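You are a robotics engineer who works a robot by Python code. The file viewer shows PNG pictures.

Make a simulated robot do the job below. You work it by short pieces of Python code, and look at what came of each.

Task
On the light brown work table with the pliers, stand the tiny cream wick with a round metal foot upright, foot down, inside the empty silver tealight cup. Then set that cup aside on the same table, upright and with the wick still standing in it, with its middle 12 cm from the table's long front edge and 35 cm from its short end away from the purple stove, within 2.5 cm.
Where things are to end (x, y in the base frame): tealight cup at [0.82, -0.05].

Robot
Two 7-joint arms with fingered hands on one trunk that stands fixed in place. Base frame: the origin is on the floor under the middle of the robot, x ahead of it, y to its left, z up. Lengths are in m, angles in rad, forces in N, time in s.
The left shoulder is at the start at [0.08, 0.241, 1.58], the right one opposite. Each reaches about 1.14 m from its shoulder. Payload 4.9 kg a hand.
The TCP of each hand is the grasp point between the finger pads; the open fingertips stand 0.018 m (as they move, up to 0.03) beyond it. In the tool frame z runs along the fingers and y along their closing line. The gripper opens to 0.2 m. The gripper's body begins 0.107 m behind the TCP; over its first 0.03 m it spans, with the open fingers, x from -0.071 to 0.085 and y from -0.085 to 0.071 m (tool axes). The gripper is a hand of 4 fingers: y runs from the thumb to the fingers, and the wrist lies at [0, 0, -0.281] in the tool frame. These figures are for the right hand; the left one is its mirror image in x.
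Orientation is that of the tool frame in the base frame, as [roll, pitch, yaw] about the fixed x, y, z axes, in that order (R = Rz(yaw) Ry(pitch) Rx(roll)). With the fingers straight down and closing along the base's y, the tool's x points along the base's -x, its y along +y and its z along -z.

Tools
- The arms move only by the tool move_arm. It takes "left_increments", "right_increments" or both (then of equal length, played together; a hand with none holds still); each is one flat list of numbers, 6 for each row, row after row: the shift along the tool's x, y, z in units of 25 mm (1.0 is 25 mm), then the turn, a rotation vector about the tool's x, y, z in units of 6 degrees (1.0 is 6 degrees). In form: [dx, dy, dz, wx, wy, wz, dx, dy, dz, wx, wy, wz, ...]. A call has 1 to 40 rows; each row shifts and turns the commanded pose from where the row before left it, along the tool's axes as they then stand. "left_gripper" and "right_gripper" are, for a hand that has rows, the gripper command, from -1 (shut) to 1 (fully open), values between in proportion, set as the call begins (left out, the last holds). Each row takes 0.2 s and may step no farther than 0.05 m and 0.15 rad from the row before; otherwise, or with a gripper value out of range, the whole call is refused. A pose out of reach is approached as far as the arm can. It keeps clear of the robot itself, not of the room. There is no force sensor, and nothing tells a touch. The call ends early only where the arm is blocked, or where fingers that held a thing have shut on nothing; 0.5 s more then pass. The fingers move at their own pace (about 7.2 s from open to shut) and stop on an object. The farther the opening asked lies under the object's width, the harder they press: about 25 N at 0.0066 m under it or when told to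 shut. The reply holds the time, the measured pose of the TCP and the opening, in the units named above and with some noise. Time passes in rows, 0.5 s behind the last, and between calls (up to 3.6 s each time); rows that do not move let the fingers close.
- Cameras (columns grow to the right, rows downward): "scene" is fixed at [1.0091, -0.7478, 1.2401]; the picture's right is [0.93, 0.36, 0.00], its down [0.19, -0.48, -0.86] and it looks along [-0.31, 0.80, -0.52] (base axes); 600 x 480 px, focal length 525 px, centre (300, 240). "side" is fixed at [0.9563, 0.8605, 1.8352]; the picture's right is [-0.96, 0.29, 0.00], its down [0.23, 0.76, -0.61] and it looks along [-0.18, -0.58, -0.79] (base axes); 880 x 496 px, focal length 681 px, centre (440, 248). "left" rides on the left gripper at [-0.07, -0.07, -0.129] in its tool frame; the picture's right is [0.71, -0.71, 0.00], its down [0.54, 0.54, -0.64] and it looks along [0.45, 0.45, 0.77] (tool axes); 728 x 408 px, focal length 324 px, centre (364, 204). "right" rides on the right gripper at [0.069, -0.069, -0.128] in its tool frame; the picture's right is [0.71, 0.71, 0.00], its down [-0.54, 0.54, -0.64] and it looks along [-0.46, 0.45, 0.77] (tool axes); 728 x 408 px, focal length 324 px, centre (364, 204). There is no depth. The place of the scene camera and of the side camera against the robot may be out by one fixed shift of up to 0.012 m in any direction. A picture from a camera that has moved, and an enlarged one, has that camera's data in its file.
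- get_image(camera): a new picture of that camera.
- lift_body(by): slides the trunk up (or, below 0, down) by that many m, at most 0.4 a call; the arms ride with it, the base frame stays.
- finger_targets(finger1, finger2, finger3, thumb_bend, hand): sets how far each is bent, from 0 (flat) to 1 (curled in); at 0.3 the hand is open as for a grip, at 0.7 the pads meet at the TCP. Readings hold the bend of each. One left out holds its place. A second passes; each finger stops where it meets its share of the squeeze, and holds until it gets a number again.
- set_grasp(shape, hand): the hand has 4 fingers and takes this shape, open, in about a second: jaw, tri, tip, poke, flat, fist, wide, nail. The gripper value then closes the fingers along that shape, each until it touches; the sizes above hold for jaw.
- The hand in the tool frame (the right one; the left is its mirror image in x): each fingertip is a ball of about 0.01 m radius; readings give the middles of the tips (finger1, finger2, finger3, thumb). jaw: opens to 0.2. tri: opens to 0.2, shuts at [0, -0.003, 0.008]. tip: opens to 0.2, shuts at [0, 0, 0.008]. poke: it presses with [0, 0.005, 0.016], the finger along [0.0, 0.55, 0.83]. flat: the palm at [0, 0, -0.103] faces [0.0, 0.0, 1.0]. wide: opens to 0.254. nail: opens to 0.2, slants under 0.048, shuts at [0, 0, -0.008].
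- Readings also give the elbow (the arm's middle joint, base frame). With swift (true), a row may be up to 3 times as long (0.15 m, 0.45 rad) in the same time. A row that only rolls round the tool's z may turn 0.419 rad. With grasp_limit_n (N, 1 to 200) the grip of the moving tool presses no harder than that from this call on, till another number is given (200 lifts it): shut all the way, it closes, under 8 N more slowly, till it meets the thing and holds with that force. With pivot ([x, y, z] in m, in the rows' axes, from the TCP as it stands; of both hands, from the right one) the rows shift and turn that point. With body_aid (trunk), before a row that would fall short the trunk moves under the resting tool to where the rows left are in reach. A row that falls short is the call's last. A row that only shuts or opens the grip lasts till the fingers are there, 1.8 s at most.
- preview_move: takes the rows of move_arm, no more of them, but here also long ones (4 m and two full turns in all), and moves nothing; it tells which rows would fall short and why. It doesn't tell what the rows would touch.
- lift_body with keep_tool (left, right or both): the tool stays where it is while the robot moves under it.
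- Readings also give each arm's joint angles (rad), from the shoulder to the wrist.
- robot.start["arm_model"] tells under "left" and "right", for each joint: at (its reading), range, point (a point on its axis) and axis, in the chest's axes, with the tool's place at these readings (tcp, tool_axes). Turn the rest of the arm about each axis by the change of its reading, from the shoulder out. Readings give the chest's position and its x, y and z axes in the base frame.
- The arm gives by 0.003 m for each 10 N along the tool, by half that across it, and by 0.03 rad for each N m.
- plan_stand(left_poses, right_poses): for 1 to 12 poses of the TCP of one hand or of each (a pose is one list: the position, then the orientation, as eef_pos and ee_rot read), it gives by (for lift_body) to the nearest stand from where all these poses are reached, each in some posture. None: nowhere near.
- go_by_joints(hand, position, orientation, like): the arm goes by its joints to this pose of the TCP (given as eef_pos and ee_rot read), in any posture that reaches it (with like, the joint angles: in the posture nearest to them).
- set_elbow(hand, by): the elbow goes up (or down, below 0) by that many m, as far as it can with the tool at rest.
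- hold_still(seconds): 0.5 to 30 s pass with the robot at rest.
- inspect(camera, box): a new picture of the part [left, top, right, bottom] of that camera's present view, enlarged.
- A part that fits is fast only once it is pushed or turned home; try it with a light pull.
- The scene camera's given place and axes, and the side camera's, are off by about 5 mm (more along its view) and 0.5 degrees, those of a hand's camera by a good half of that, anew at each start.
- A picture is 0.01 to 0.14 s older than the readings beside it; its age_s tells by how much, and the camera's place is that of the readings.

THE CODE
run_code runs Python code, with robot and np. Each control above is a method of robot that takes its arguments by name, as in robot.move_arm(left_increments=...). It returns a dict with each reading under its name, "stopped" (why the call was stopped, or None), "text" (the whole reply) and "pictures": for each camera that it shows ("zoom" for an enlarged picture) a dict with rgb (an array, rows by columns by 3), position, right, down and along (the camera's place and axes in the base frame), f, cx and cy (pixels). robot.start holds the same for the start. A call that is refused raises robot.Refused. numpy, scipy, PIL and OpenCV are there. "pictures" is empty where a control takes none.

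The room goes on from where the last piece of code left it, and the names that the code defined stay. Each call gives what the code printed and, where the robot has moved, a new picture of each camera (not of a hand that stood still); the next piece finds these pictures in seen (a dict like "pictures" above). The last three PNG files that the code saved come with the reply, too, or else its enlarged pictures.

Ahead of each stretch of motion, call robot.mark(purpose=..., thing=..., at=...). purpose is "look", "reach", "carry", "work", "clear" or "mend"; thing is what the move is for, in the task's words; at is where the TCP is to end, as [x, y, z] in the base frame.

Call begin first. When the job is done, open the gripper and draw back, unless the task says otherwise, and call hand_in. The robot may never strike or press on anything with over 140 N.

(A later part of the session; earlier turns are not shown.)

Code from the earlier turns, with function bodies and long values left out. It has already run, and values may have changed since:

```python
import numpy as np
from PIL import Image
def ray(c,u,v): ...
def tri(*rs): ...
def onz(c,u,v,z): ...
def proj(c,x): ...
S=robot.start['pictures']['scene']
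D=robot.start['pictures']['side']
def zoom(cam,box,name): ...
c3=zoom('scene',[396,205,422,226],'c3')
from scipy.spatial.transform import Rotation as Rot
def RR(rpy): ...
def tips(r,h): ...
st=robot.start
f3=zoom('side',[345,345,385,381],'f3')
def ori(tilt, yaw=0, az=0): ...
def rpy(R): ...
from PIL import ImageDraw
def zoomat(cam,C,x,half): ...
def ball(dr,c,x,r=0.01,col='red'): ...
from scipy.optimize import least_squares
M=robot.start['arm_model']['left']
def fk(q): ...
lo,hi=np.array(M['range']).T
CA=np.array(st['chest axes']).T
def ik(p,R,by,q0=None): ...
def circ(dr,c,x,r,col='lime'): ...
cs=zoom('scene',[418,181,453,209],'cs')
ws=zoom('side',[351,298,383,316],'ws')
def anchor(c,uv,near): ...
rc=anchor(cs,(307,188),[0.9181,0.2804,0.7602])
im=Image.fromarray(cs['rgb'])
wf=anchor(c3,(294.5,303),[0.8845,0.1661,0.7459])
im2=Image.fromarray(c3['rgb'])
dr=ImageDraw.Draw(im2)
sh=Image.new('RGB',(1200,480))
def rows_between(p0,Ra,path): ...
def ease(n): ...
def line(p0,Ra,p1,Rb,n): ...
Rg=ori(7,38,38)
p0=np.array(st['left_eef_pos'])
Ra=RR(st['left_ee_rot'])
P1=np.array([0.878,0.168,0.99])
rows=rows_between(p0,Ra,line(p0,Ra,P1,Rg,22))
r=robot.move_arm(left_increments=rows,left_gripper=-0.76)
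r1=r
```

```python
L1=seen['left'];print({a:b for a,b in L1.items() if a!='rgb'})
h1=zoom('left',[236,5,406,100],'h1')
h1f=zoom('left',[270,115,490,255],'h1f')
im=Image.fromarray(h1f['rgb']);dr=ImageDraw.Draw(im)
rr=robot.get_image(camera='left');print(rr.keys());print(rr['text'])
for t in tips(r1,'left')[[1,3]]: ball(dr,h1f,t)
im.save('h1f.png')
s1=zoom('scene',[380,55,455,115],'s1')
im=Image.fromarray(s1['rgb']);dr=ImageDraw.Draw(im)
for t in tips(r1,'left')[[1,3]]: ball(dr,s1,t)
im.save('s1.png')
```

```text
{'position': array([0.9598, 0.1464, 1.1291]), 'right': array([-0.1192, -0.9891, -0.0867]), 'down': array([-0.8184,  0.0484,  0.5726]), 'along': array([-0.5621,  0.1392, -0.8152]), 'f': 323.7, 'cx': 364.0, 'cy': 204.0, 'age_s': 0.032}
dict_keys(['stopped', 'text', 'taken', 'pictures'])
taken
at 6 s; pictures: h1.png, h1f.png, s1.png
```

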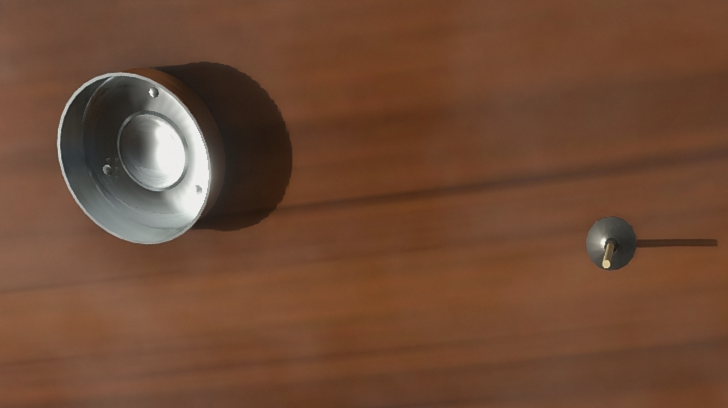

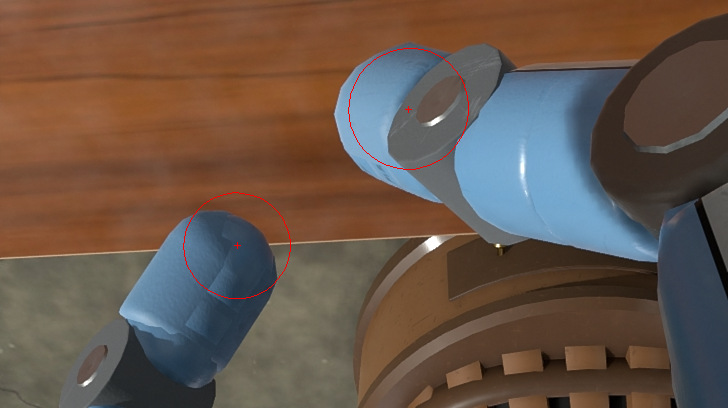

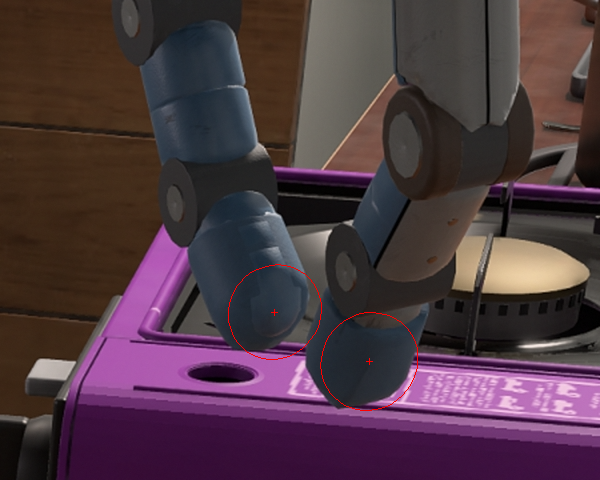

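```python
for z in (0.735,0.74,0.745):
    print(z,'edge',onz(h1f,0,258,z),onz(h1f,460,234,z),'wick',onz(h1,611,243,z),'rim',onz(h1,134,158,z+0.0148))
p1=zoom('left',[280,180,390,242],'p1')
p2=zoom('side',[335,205,405,245],'p2')
p3=zoom('scene',[398,78,438,110],'p3')
```

```text
0.735 edge [0.699  0.3828 0.735 ] [0.6991 0.141  0.735 ] wick [0.8835 0.1733 0.735 ] rim [0.9188 0.291  0.7498]
0.74 edge [0.7023 0.3798 0.74  ] [0.7024 0.141  0.74  ] wick [0.8844 0.1729 0.74  ] rim [0.9194 0.2891 0.7548]
0.745 edge [0.7056 0.3768 0.745 ] [0.7057 0.1411 0.745 ] wick [0.8854 0.1726 0.745 ] rim [0.9199 0.2872 0.7598]
at 6 s; pictures: p1.png, p2.png, p3.png
```

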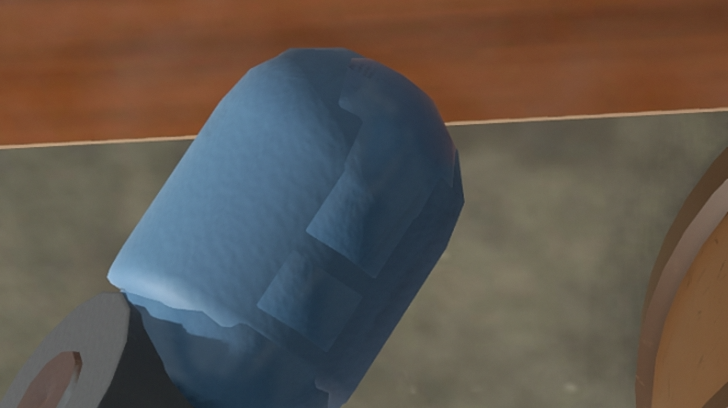

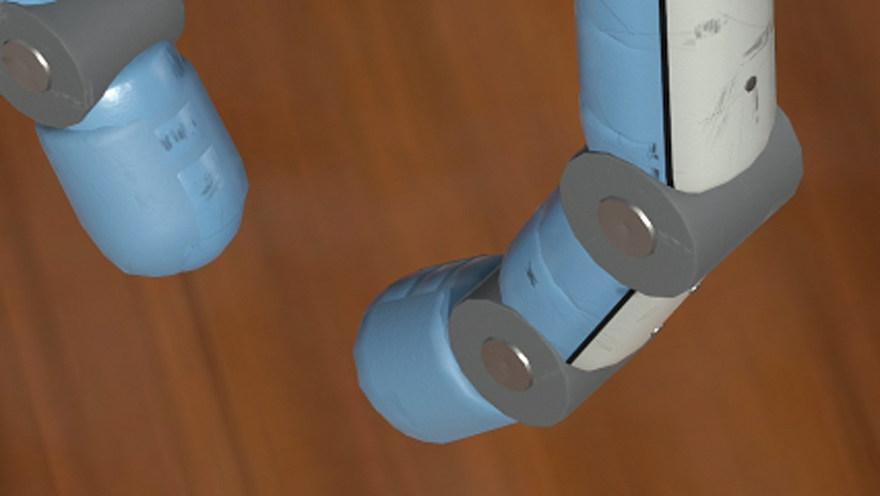

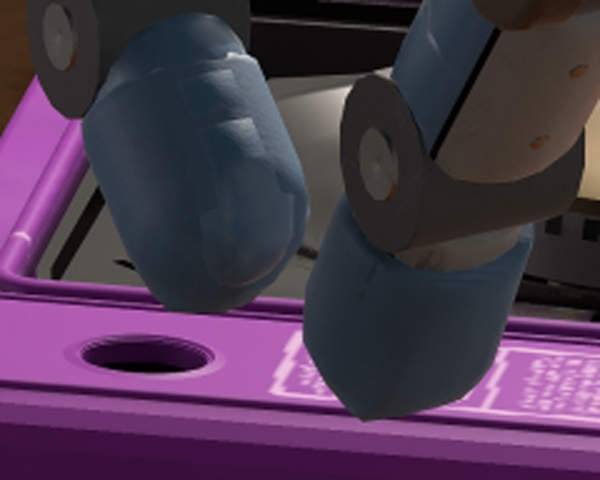

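```python
def brief(r):
    print('stopped',r['stopped'],'t',r['clock'])
    for k in ('left_eef_pos','left_ee_rot','left_grip_width','left_bend','left_fingertips','left_joint angles','right_eef_pos','chest position'): print(' ',k,r[k])
r=robot.lift_body(by=-0.17);brief(r);r2=r
L2=robot.get_image(camera='left')['pictures']['left']
W0=np.array([0.882,0.170,0.742]);C0=np.array([0.917,0.285,0.757])
h2w=zoomat('left',L2,W0+[0,0,0.008],34);h2c=zoomat('left',L2,C0,50)
Image.fromarray(h2w['rgb']).save('h2w.png');Image.fromarray(h2c['rgb']).save('h2c.png')
if r['stopped'] is None and r['right_eef_pos'][0]<0.565:
    r=robot.lift_body(by=-0.26,keep_tool='left');brief(r);r3=r
```

```text
stopped None t 8.9
  left_eef_pos [0.8753, 0.1695, 0.8235]
  left_ee_rot [3.141, 0.123, -2.481]
  left_grip_width 0.0234
  left_bend [0.0, 0.65, 0.0, 0.65]
  left_fingertips [[-0.1462, 0.0002, -0.0138], [-0.0002, 0.0209, 0.0082], [0.1461, 0.0006, -0.013], [-0.0002, -0.022, 0.0072]]
  left_joint angles [-0.162, 0.819, 0.101, 0.784, -0.159, -1.506, 2.325]
  right_eef_pos [0.556, -0.1888, 0.7729]
  chest position [0.0059, 0.0, 1.41]
stopped None t 13.2
  left_eef_pos [0.8731, 0.1672, 0.8244]
  left_ee_rot [3.141, 0.123, -2.481]
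  left_grip_width 0.0234
  left_bend [0.0, 0.65, 0.0, 0.65]
  left_fingertips [[-0.1462, 0.0002, -0.0138], [-0.0002, 0.0209, 0.0082], [0.1461, 0.0006, -0.013], [-0.0002, -0.022, 0.0072]]
  left_joint angles [-0.168, 0.97, 0.087, 1.141, -0.176, -2.011, 2.265]
  right_eef_pos [0.5549, -0.1885, 0.5122]
  chest position [0.0056, 0.0013, 1.1497]
at 13 s; pictures: scene, right, left, side, h2w.png, h2c.png
```

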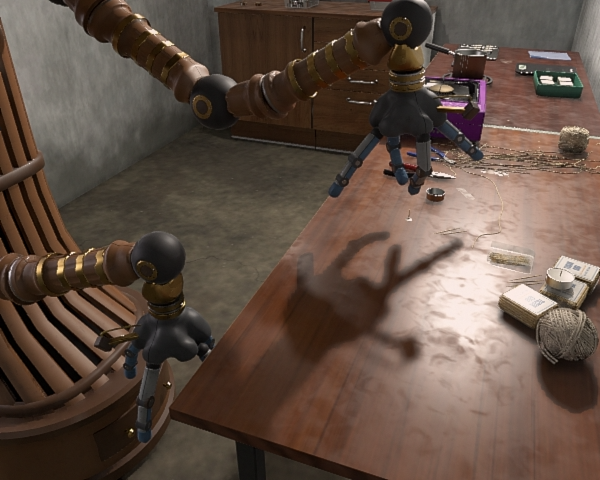

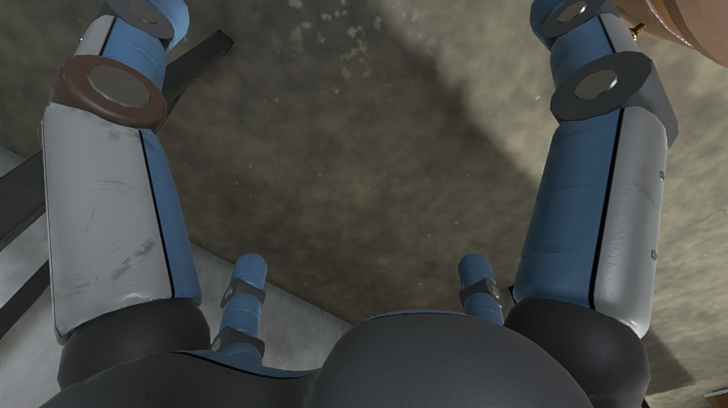

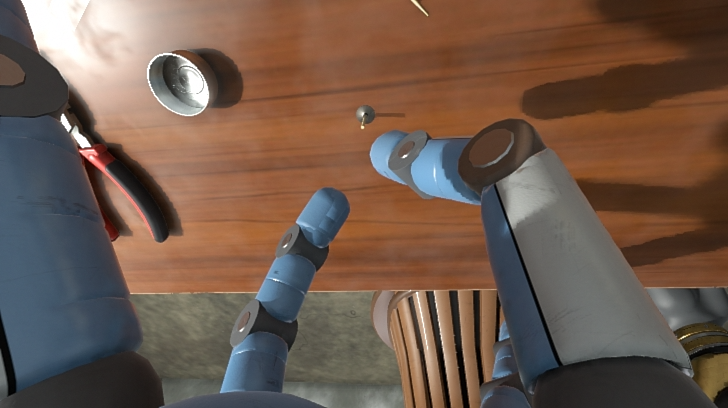

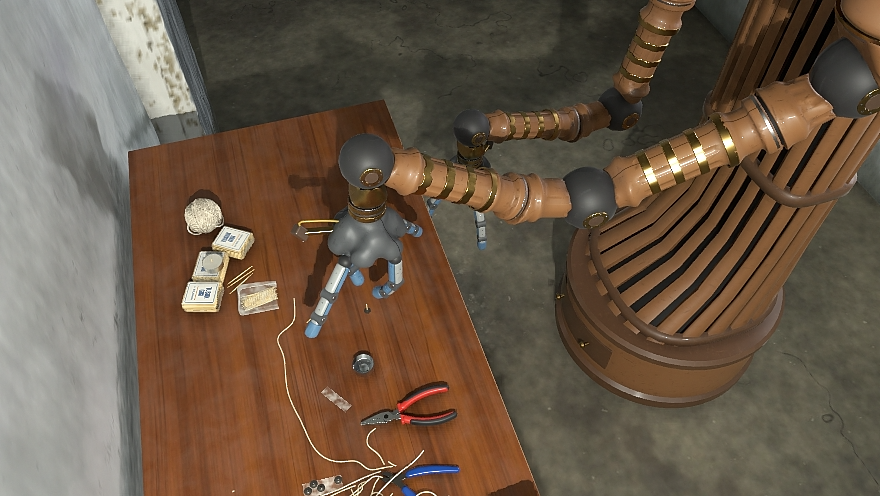

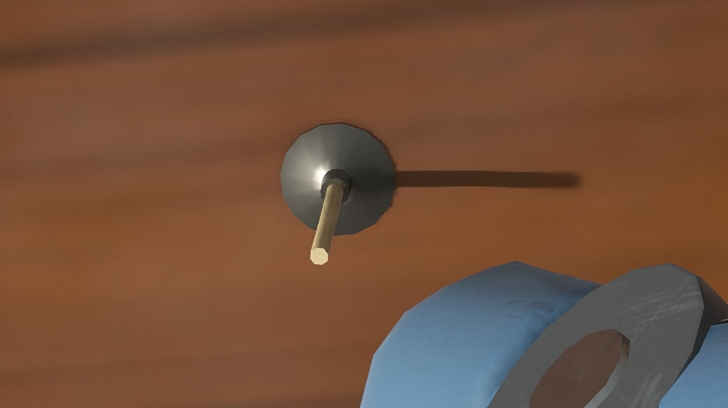

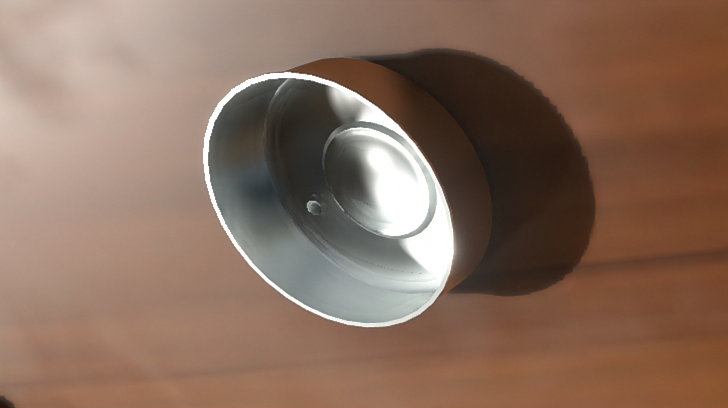

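```python
L3=seen['left']
T3=tips(r3,'left')
h3=zoom('left',[255,100,469,220],'h3')
s3=zoom('scene',[380,164,455,224],'s3')
d3=zoom('side',[325,268,414,318],'d3')
h3c=zoomat('left',L3,C0,50)
for n,z in (('h3',h3),('s3',s3),('d3',d3)):
    im=Image.fromarray(z['rgb']).resize((z['rgb'].shape[1]*2,z['rgb'].shape[0]*2),Image.BICUBIC);im.save(n+'.png')
    print(n,[2*proj(z,t) for t in T3[[1,3]]],[2*z['f']*0.01/((t-z['position'])@z['along']) for t in T3[[1,3]]])
```

```text
h3 [array([565.1969, 700.0174]), array([966.526 , 383.7042])] [np.float64(123.81517467706645), np.float64(139.77152719840464)]
s3 [array([371.1686, 274.9181]), array([537.1136, 416.2737])] [np.float64(83.20575918908817), np.float64(86.25968227832551)]
d3 [array([1087.9247,  519.8557]), array([718.8889, 287.8131])] [np.float64(110.5402163467045), np.float64(109.26173149914833)]
at 13 s; pictures: h3.png, s3.png, d3.png
```

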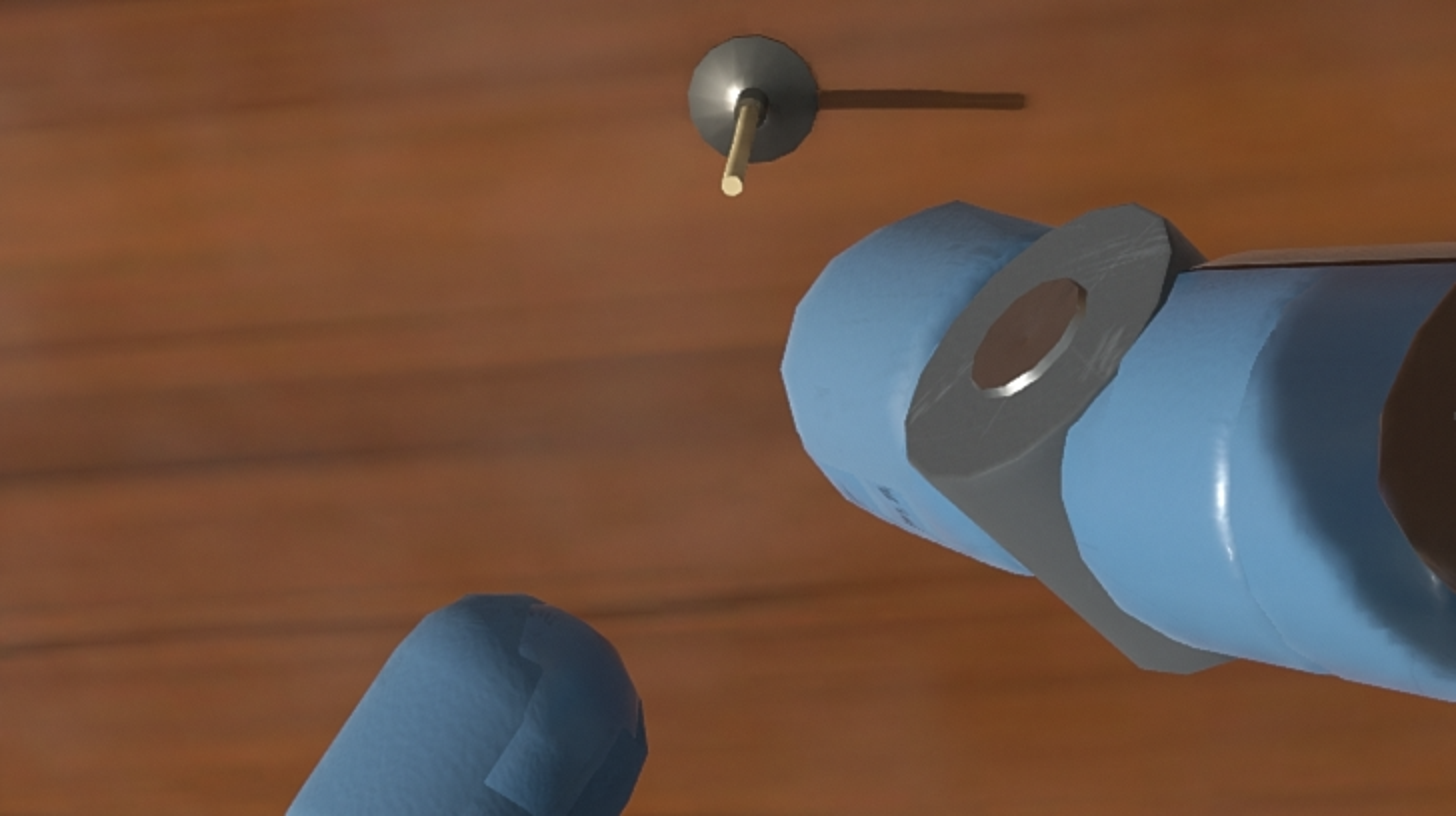

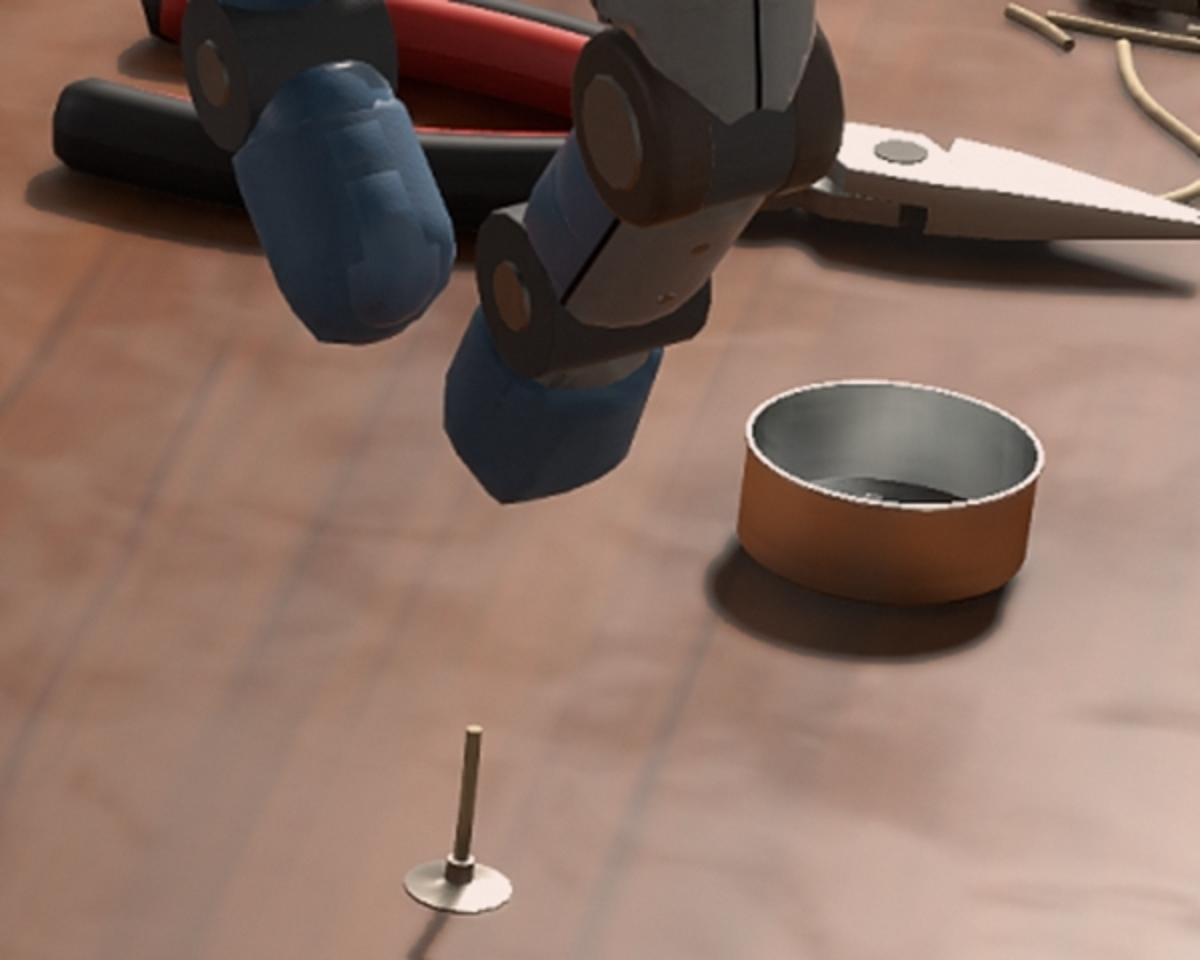

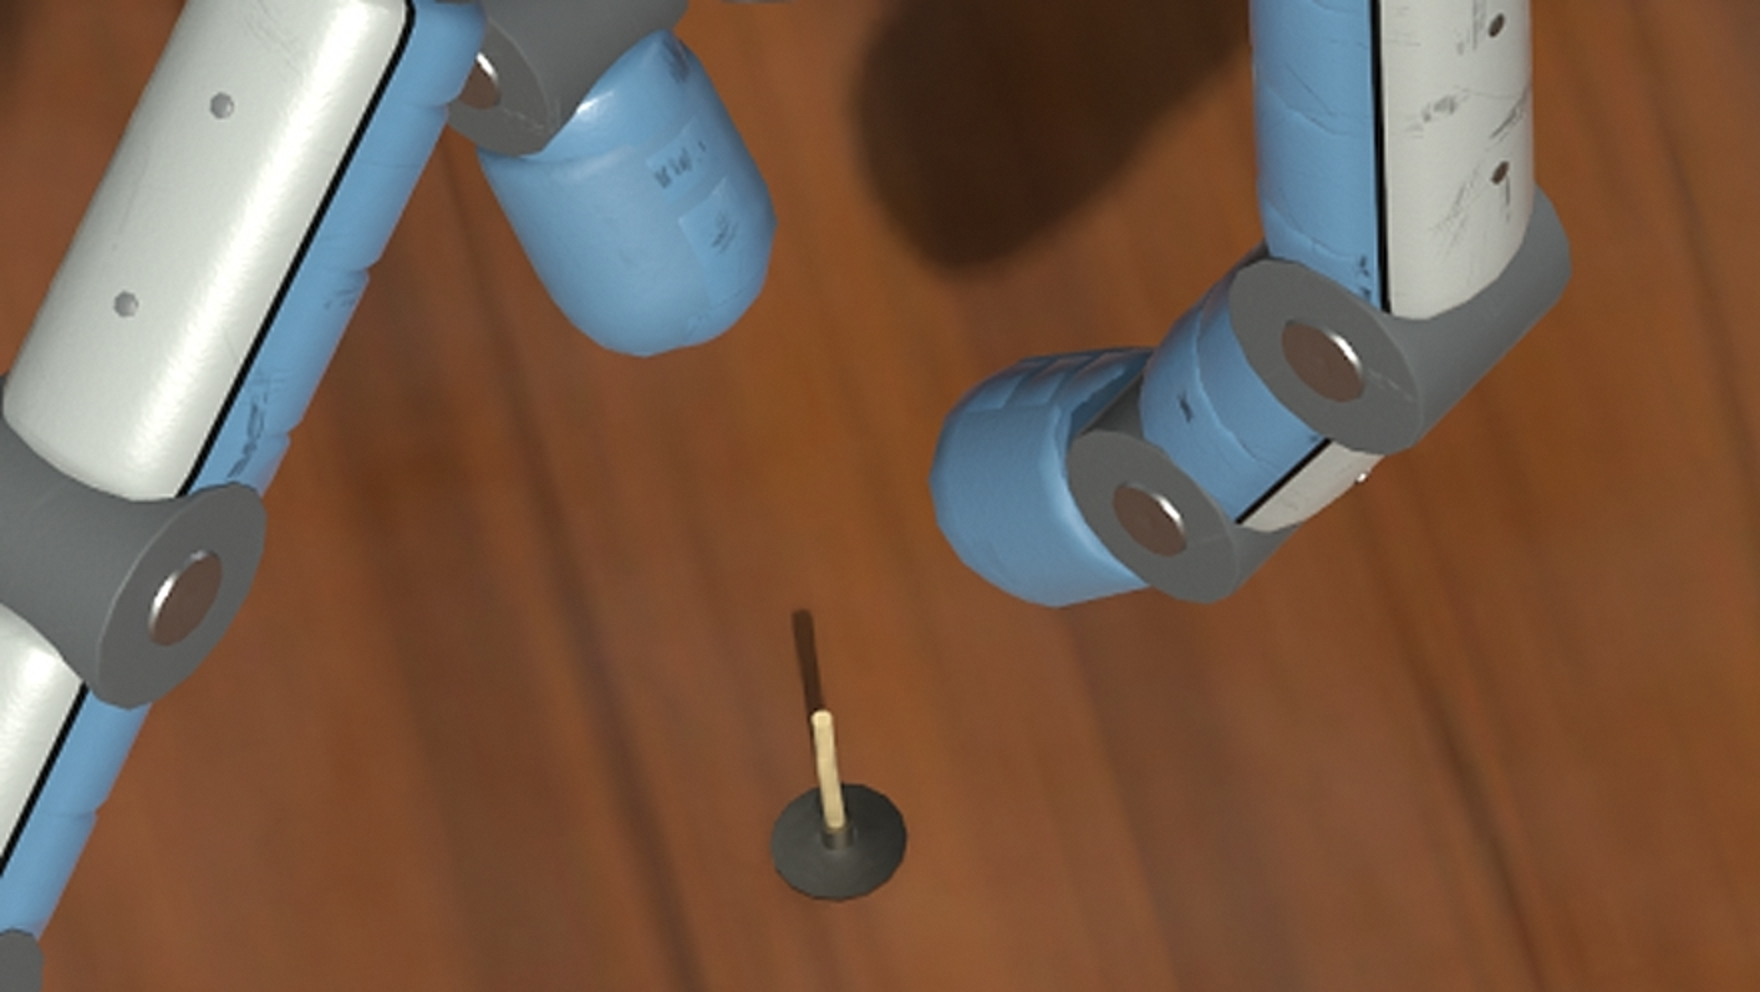

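```python
import cv2
def corr(c,kind,X,r=None):
    c2=dict(c)
    k={'scene':0,'side':6,'left':12}[kind]
    dp=X[k:k+3];dw=X[k+3:k+6]
    Rc=np.array([c['right'],c['down'],c['along']]).T
    Rn=Rc@Rot.from_rotvec(dw).as_matrix()
    c2['position']=np.array(c['position'])+Rc@dp+(X[18:21] if kind!='left' else 0)
    c2['right'],c2['down'],c2['along']=Rn.T
    return c2
def rimpts(z,thr=235):
    g=z['rgb'].min(2);return g
sil=[('left',h3,T3[1],[(468,595),(530,595),(600,635),(642,700),(648,750)]),
('left',h3,T3[3],[(835,257),(797,310),(781,370),(803,447),(846,500)]),
('scene',s3,T3[1],[(455,250),(447,283),(410,330),(360,345)]),
('scene',s3,T3[3],[(447,380),(444,418),(460,455)]),
('side',d3,T3[3],[(776,220),(765,280),(725,332),(645,356),(605,347),(570,315)]),
('side',d3,T3[1],[(1020,360),(975,385),(945,420),(930,482),(940,530),(975,575),(1020,600)])]
sil=[(k,c,t,np.array(p)/2) for k,c,t,p in sil]
foot=[('scene',c3,(294.5,303)),('side',ws,(446,303.5)),('left',h1,(611,243)),('left',h2w,(338.5,179.5)),('left',h3,(753/2,99/2))]
top=[('scene',c3,(309.5,145)),('side',ws,(433,204)),('left',h1,(606,264)),('left',h2w,(319,256)),('left',h3,(732/2,185/2))]
rim=[('scene',cs,[(158,174),(457,203),(270,124),(340,253)]),('side',f3,[(263,272),(565,248),(425,125),(405,394)]),
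('left',h1,[(57,143),(116,72),(211,175),(150,245)]),('left',h2c,[(203,158),(282,72),(455,250),(372,327)])]
def res(X,verbose=False):
    out=[X[0:3]/[0.004,0.004,0.008],X[3:6]/0.006,X[6:9]/[0.004,0.004,0.008],X[9:12]/0.006,X[12:15]/[0.002,0.002,0.004],X[15:18]/0.004,X[18:21]/0.005]
    Wk=X[21:24];hw=X[24];Cc=X[25:28];rc=X[28];rb=X[29]
    for k,c,t,P in sil:
        cc=corr(c,k,X);e=np.array([np.linalg.norm(np.cross(t-ray(cc,*p)[0],ray(cc,*p)[1]))-rb for p in P]);out.append(e/0.0006)
        if verbose: print('sil',k,e*1000)
    for lst,x in ((foot,Wk),(top,Wk+[0,0,hw])):
        for k,c,uv in lst:
            p,d=ray(corr(c,k,X),*uv);e=np.cross(x-p,d);out.append(e/(0.0005 if k=='left' else 0.0002))
            if verbose: print('pt',k,e*1000)
    for k,c,P in rim:
        cc=corr(c,k,X);e=np.array([np.linalg.norm(onz(cc,*p,Cc[2])-Cc)-rc for p in P]);out.append(e/(0.0007 if k=='left' else 0.0004))
        if verbose: print('rim',k,e*1000)
    out.append([(Cc[2]-Wk[2]-0.0145)/0.0005])
    return np.concatenate(out)
X0=np.r_[np.zeros(21),W0,0.022,C0,0.019,0.01]
s=least_squares(res,X0,x_scale=0.001);X=s.x;res(X,True)
sd=np.sqrt(np.diag(np.linalg.inv(s.jac.T@s.jac)))
print(X[:21]);print('wick',X[21:25],sd[21:25]);print('cup',X[25:29],sd[25:29],'rb',X[29])
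sh=Image.new('RGB',(1480,904))
for (n,k,z),o in zip((('h3','left',h3),('s3','scene',s3),('d3','side',d3)),((0,496),(880,0),(0,0))):
    im=Image.fromarray(z['rgb']);dr=ImageDraw.Draw(im)
    for t in T3[[1,3]]: ball(dr,corr(z,k,X),t)
    sh.paste(im,o)
sh.save('fit.png')
```

```text
sil left [ 0.0402 -0.5192 -0.8844 -0.1269  0.5532]
sil left [ 0.7448  0.2874  0.0385 -0.6301 -0.5946]
sil scene [ 0.2392 -0.3571 -0.4329 -0.117 ]
sil scene [0.2047 0.2881 0.2077]
sil side [ 0.2278 -0.5096 -0.5457  0.0662  0.5539  0.5278]
sil side [ 0.7358  0.0524 -0.2644 -0.5076 -0.297   0.1372  0.8816]
pt scene [ 0.0224 -0.1134 -0.2156]
pt side [-0.0898 -0.0735  0.0526]
pt left [-0.1963 -0.27    0.02  ]
pt left [ 0.5247  0.3072 -0.1467]
pt left [-0.5309 -0.3968  0.1343]
pt scene [-0.0212  0.066   0.1335]
pt side [ 0.045   0.1554 -0.1035]
pt left [-0.0056  0.1085  0.009 ]
pt left [ 0.7476  0.4651 -0.2293]
pt left [-0.4009 -0.2036  0.1268]
rim scene [-0.0898 -0.0442  0.1658  0.2406]
rim side [ 0.0554 -0.0048 -0.1461 -0.0641]
rim left [-0.1174  0.2338 -0.0064 -0.1038]
rim left [-0.021  -0.5205 -0.0844  0.2739]
[ 0.0021 -0.0002  0.0041  0.0013 -0.0019  0.0043  0.0008 -0.0004  0.0065
 -0.002   0.0029  0.0011  0.0034 -0.0015  0.0074 -0.0012 -0.0005  0.0023
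  0.0007  0.001  -0.0022]
wick [0.8822 0.1699 0.7427 0.0217] [0.0003 0.0003 0.0006 0.0003]
cup [0.916  0.2832 0.757  0.0191] [0.0005 0.0006 0.0006 0.0001] rb 0.010058937677613906
at 13 s; pictures: fit.png
```

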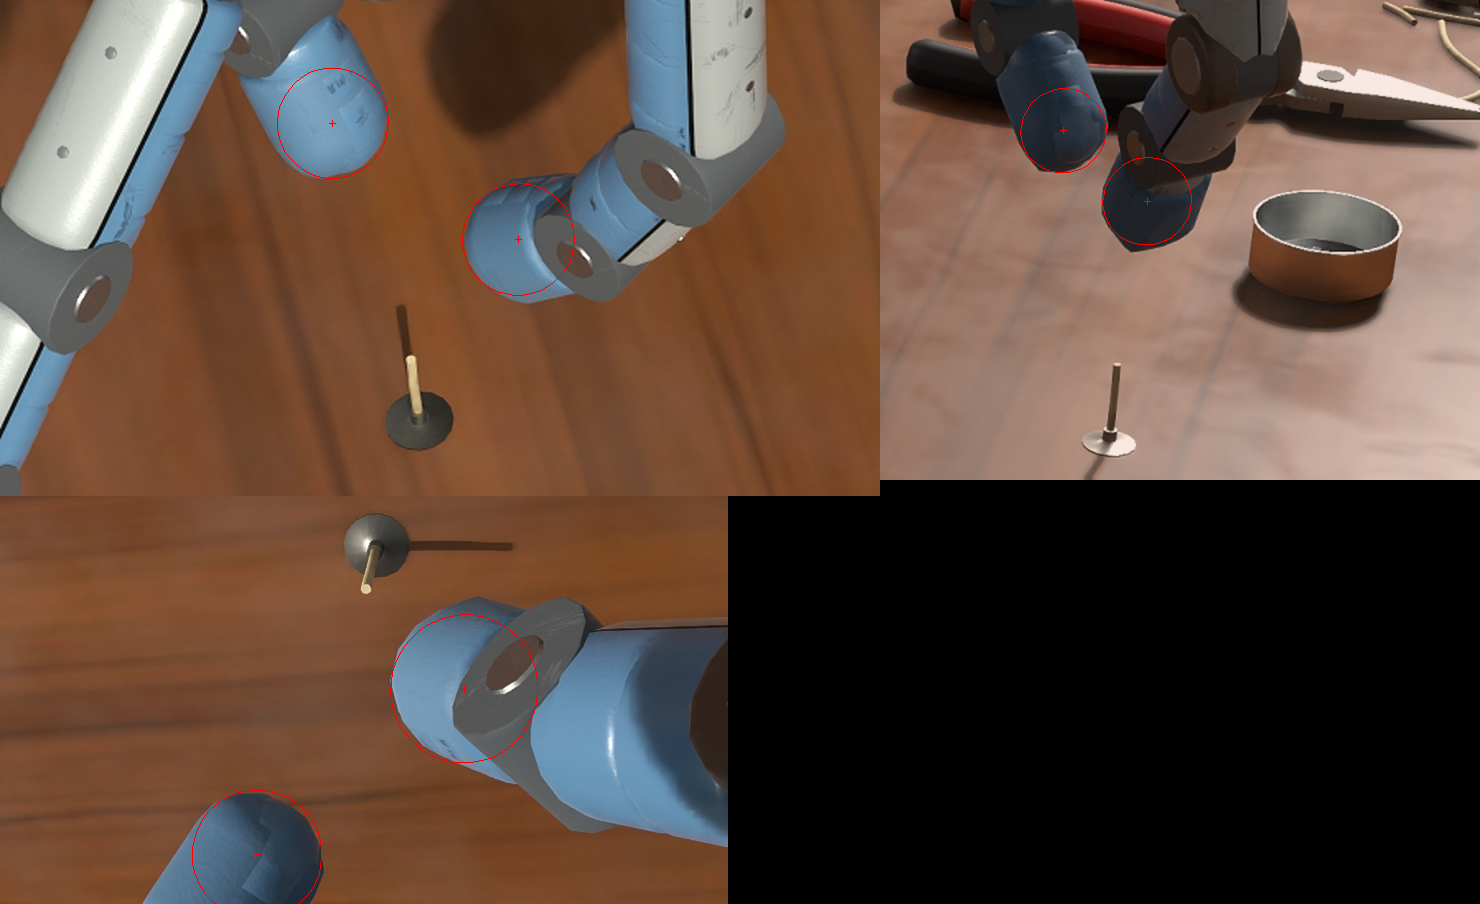

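```python
Wk=X[21:24].copy();Wtop=Wk+[0,0,0.022];Cc=X[25:28].copy()
def pose(r): return np.array(r['left_eef_pos']),RR(r['left_ee_rot'])
def mid(r): return tips(r,'left')[[1,3]].mean(0)
def midtool(r): return np.array(r['left_fingertips'])[[1,3]].mean(0)
def views(r,x,name='v',extra=(),half=(45,22,20)):
    Ln=robot.get_image(camera='left')['pictures']['left']
    zs={'left':zoomat('left',corr(Ln,'left',X),x,half[0]),'scene':zoomat('scene',corr(S,'scene',X),x,half[1]),'side':zoomat('side',corr(D,'side',X),x,half[2])}
    for k,z in zs.items():
        im=Image.fromarray(z['rgb']);dr=ImageDraw.Draw(im);cc=corr(z,k,X)
        for t in tips(r,'left')[[1,3]]: ball(dr,cc,t)
        ball(dr,cc,mid(r),0.0003,'yellow')
        for e,rad in extra: circ(dr,cc,e,rad)
        im.save(f'{name}_{k}.png')
    return zs
G=Wtop-[0,0,0.003]
p,Ra=pose(r)
tgt=G+[0,0,0.001]-Rg@midtool(r)
robot.mark(purpose='reach',thing='tiny cream wick',at=[float(x) for x in tgt])
r=robot.move_arm(left_increments=rows_between(p,Ra,line(p,Ra,tgt,Rg,10)),left_gripper=-0.86);brief(r);r4=r
print('tgt',tgt,'mid',mid(r),'G',G)
v4=views(r,G-[0,0,0.005],extra=[(Wtop,0.001),(Wk,0.00625)])
```

```text
stopped None t 15.5
  left_eef_pos [0.8837, 0.1714, 0.77]
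  left_ee_rot [3.141, 0.123, -2.481]
  left_grip_width 0.0138
  left_bend [0.0, 0.68, 0.0, 0.67]
  left_fingertips [[-0.1462, 0.0002, -0.0138], [0.0002, 0.0162, 0.008], [0.1461, 0.0006, -0.013], [-0.0005, -0.0165, 0.0076]]
  left_joint angles [-0.168, 0.935, 0.098, 1.068, -0.175, -1.904, 2.272]
  right_eef_pos [0.5547, -0.1886, 0.5117]
  chest position [0.0056, 0.0014, 1.1497]
tgt [0.881  0.1697 0.7703] mid [0.8847 0.172  0.7623] G [0.8822 0.1699 0.7617]
at 15 s; pictures: scene, left, side, v_left.png, v_scene.png, v_side.png
```

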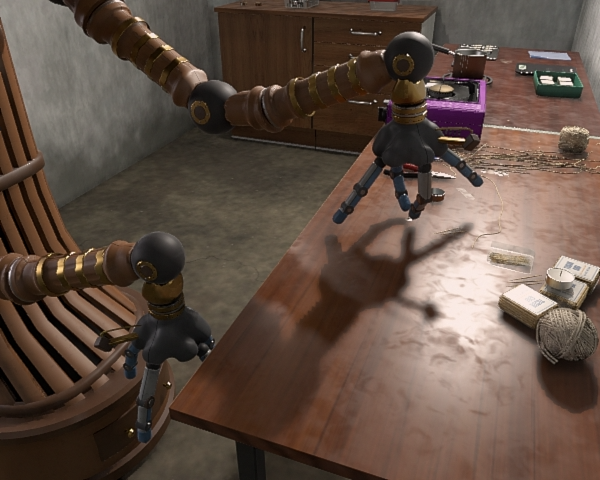

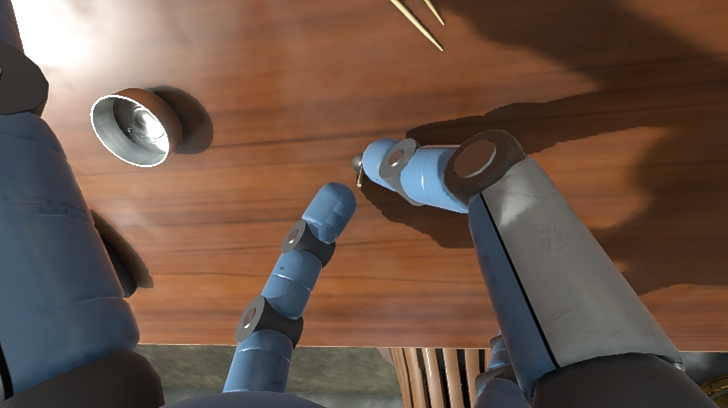

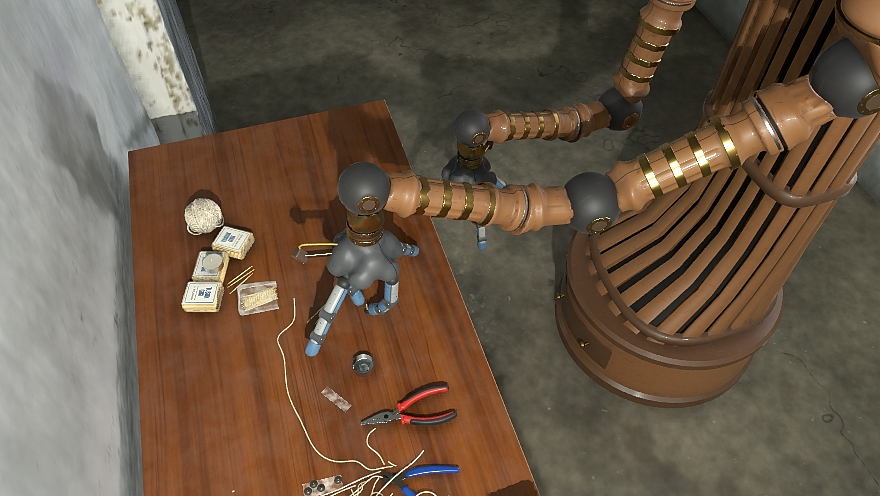

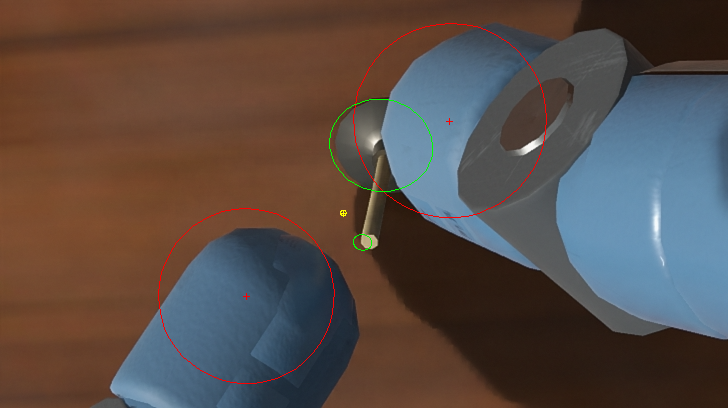

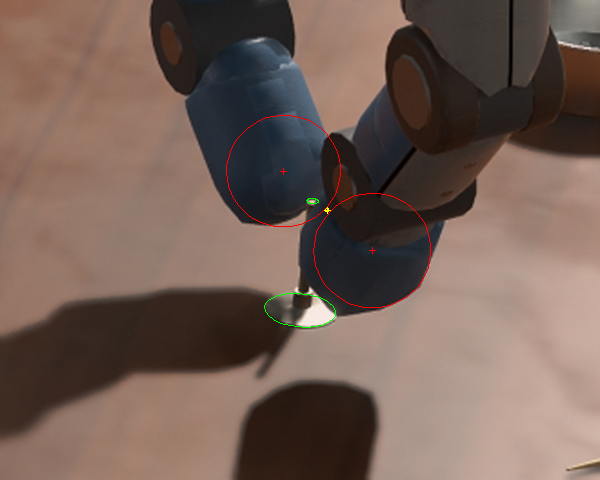

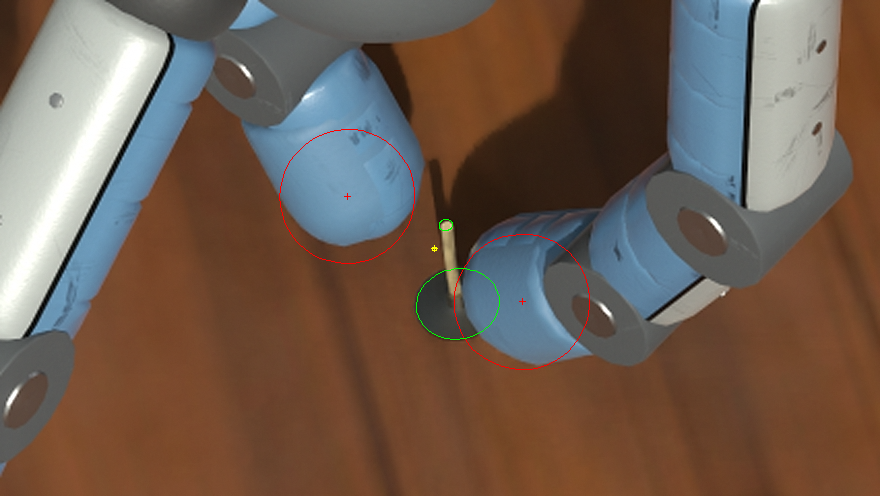

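```python
def camR(c): return np.array([c['right'],c['down'],c['along']]).T
for rr_ in (st,r1,r4):
    if 'left' in rr_['pictures']:
        c=rr_['pictures']['left'];p,Ra=pose(rr_);print('mount',Ra.T@(c['position']-p),Rot.from_matrix(Ra.T@camR(c)).as_rotvec())
c=st['pictures']['left'];p,Ra=pose(st);mp=Ra.T@(c['position']-p);mR=Ra.T@camR(c)
def campose(c):
    R=Rot.from_matrix(camR(c)@mR.T).as_matrix();return np.array(c['position'])-R@mp,R
for n,c in (('L1',L1),('h1',h1),('L2',L2),('h2w',h2w),('h2c',h2c),('L3',L3),('h3',h3),('v4',v4['left']),('seen',seen['left'])):
    p,R=campose(c);print(n,p,np.array(rpy(R)))
for i in range(3):
    p,R=campose(robot.get_image(camera='left')['pictures']['left']);print(p,np.array(rpy(R)))
```

```text
mount [-0.0668 -0.0695 -0.1293] [-0.6597  0.2751 -0.7527]
L1 [0.877  0.1705 0.9928] [ 3.1388  0.1223 -2.4805]
h1 [0.877  0.1705 0.9928] [ 3.1388  0.1223 -2.4805]
L2 [0.8764 0.1711 0.8239] [ 3.1369  0.1229 -2.4809]
h2w [0.8764 0.1711 0.8239] [ 3.1369  0.1229 -2.4809]
h2c [0.8764 0.1711 0.8239] [ 3.1369  0.1229 -2.4809]
L3 [0.8762 0.1697 0.824 ] [ 3.1381  0.1232 -2.4815]
h3 [0.8762 0.1697 0.824 ] [ 3.1381  0.1232 -2.4815]
v4 [0.8846 0.1716 0.7703] [ 3.1385  0.1216 -2.4803]
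seen [0.8846 0.1716 0.7703] [ 3.1385  0.1216 -2.4803]
[0.8846 0.1716 0.7703] [ 3.1385  0.1216 -2.4803]
[0.8846 0.1716 0.7703] [ 3.1385  0.1216 -2.4803]
[0.8846 0.1716 0.7703] [ 3.1385  0.1216 -2.4803]
at 15 s; pictures: none, as the robot has not moved
```

```python
mp=np.array([-0.07,-0.07,-0.129])
mR=Rot.from_matrix(RR(r4['left_ee_rot']).T@camR(v4['left'])).as_matrix()
def ctips(c,r):
    p,R=campose(c);return p+np.array(r['left_fingertips'])@R.T
T3=ctips(h3,r3);T4=ctips(v4['left'],r4)
sil=[(k,c,T3[i],P) for (k,c,_,P),i in zip(sil[:6],(1,3,1,3,3,1))]
sil+=[('left',v4['left'],T4[1],[(236,228),(283,228),(327,256),(354,298),(359,333)]),
('left',v4['left'],T4[3],[(415,60),(390,95),(381,135),(396,181),(426,215)]),
('side',v4['side'],T4[3],[(424,162),(417,200),(392,232),(345,246),(320,240),(298,220)]),
('side',v4['side'],T4[1],[(520,213),(492,228),(473,250),(463,288),(469,318),(491,346),(519,361)])]
top=top[:5]+[('left',v4['left'],(369,241.5))]
s=least_squares(res,X,x_scale=0.001);X=s.x;res(X,True)
sd=np.sqrt(np.diag(np.linalg.inv(s.jac.T@s.jac)))
print(X[:21]);print('wick',X[21:25],sd[21:25]);print('cup',X[25:29],sd[25:29],'rb',X[29])
Wk=X[21:24].copy();Wtop=Wk+[0,0,X[24]];Cc=X[25:28].copy()
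def views(r,x,name='v',extra=(),half=(45,22,20)):
    Ln=robot.get_image(camera='left')['pictures']['left'];T=ctips(Ln,r)[[1,3]]
    zs={'left':zoomat('left',corr(Ln,'left',X),x,half[0]),'scene':zoomat('scene',corr(S,'scene',X),x,half[1]),'side':zoomat('side',corr(D,'side',X),x,half[2])}
    for k,z in zs.items():
        im=Image.fromarray(z['rgb']);dr=ImageDraw.Draw(im);cc=corr(z,k,X)
        for t in T: ball(dr,cc,t)
        ball(dr,cc,T.mean(0),0.0003,'yellow')
        for e,rad in extra: circ(dr,cc,e,rad)
        im.save(f'{name}_{k}.png')
    zs['mid']=T.mean(0);zs['T']=T;print('cam tcp',campose(Ln)[0],'mid',T.mean(0))
    return zs
v4b=views(r,Wtop-[0,0,0.008],extra=[(Wtop,0.001),(Wk,0.00625)])
print('top - mid in tool axes',Rg.T@(Wtop-v4b['mid']),'base',Wtop-v4b['mid'])
```

```text
sil left [-0.0948 -0.6358 -0.9588 -0.1634  0.5331]
sil left [ 0.6093  0.2837  0.1529 -0.4038 -0.3456]
sil scene [ 0.0937 -0.4898 -0.5033 -0.1148]
sil scene [0.2804 0.369  0.2731]
sil side [ 0.3442 -0.3809 -0.47    0.0117  0.4351  0.3488]
sil side [ 0.8052  0.0876 -0.2781 -0.6009 -0.4439 -0.0461  0.6931]
sil left [ 0.3348 -0.2237 -0.7986 -0.2695  0.3832]
sil left [ 0.177  -0.1062 -0.2524 -0.7635 -0.7192]
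sil side [ 0.3841 -0.3976 -0.4686 -0.0172  0.3463  0.3251]
sil side [ 0.6547  0.1181 -0.0854 -0.0803  0.2113  0.6159  1.2408]
pt scene [ 0.0112 -0.1139 -0.2139]
pt side [-0.1074 -0.0324  0.028 ]
pt left [-0.2498 -0.2455  0.0323]
pt left [ 0.653   0.2804 -0.1951]
pt left [-0.4049 -0.4204  0.088 ]
pt scene [-0.0101  0.0477  0.0952]
pt side [ 0.0423  0.1578 -0.1051]
pt left [-0.0263  0.1517  0.0162]
pt left [ 0.8994  0.4433 -0.292 ]
pt left [-0.2508 -0.2222  0.0661]
pt left [-0.3918 -0.0606  0.2271]
rim scene [-0.1071 -0.0019  0.2189  0.2946]
rim side [-0.0178  0.0187 -0.1454 -0.0872]
rim left [-0.0517  0.274  -0.0655 -0.128 ]
rim left [-0.1383 -0.526  -0.0758  0.1822]
[ 0.0027 -0.0009  0.0066  0.0022 -0.0033  0.0056 -0.0002  0.0002  0.0116
 -0.001   0.0042 -0.0001  0.0022 -0.0022  0.0089 -0.0004  0.0007  0.0031
  0.0025  0.0018 -0.0039]
wick [0.8826 0.1707 0.7422 0.0216] [0.0002 0.0002 0.0004 0.0003]
cup [0.9162 0.2835 0.7564 0.019 ] [0.0004 0.0005 0.0005 0.0001] rb 0.01005839277342802
cam tcp [0.8821 0.1699 0.7699] mid [0.8831 0.1705 0.7622]
top - mid in tool axes [ 0.0001  0.0005 -0.0016] base [-0.0005  0.0002  0.0016]
at 15 s; pictures: v_left.png, v_scene.png, v_side.png
```

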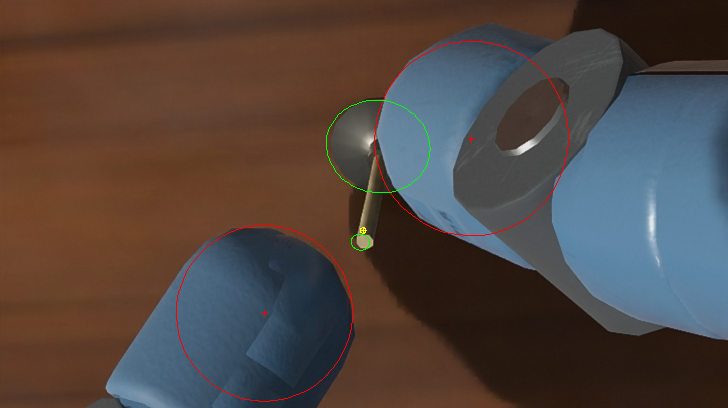

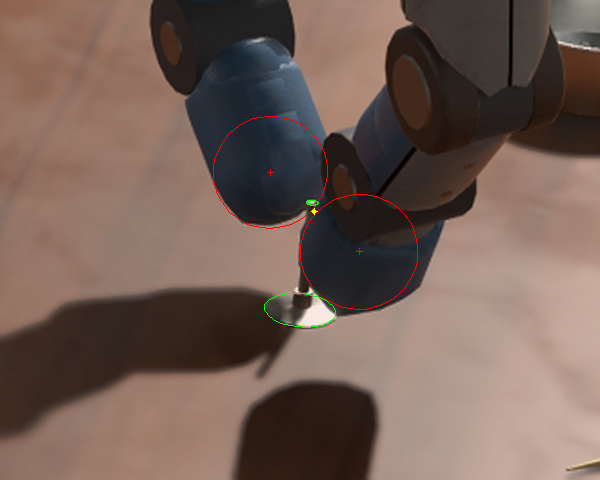

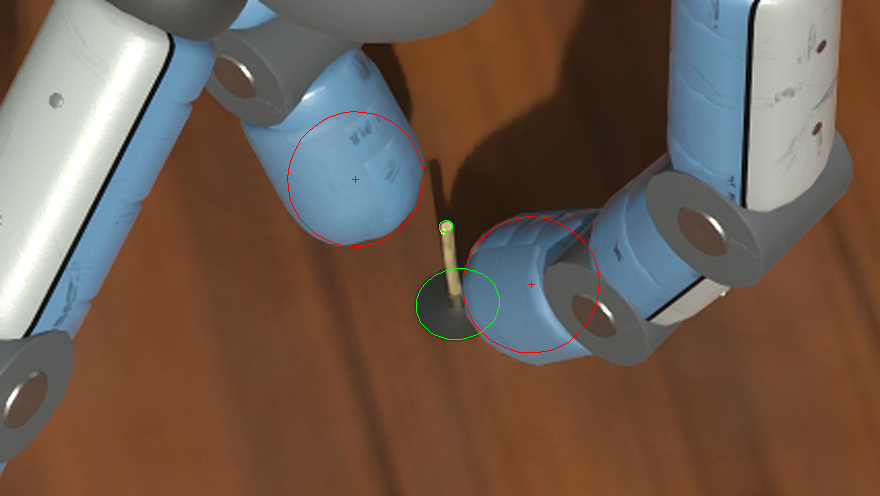

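```python
def rel(ds,R=None):
    R=Rg if R is None else R
    out=[]
    for d in ds: out+=[float(x) for x in R.T@np.array(d,float)/0.025]+[0.,0.,0.]
    return out
Z=[0,0,0]
r=robot.move_arm(left_increments=rel([[-0.0004,0.0001,-0.0008],Z,Z,Z,Z,Z]),left_gripper=-1,grasp_limit_n=4);brief(r);r5=r
v5=views(r,Wtop-[0,0,0.008],extra=[(Wtop,0.001),(Wk,0.00625)])
```

```text
stopped None t 17.8
  left_eef_pos [0.8824, 0.1708, 0.7694]
  left_ee_rot [3.141, 0.123, -2.481]
  left_grip_width 0.0
  left_bend [0.19, 0.7, 0.12, 0.7]
  left_fingertips [[-0.1268, -0.0002, 0.0011], [-0.0005, 0.0089, 0.009], [0.1341, 0.0, -0.0029], [-0.0001, -0.0076, 0.0075]]
  left_joint angles [-0.166, 0.937, 0.098, 1.065, -0.175, -1.901, 2.272]
  right_eef_pos [0.5552, -0.1875, 0.512]
  chest position [0.0055, 0.0013, 1.1498]
cam tcp [0.8823 0.1704 0.7688] mid [0.8829 0.1717 0.7607]
at 18 s; pictures: scene, left, side, v_left.png, v_scene.png, v_side.png
```

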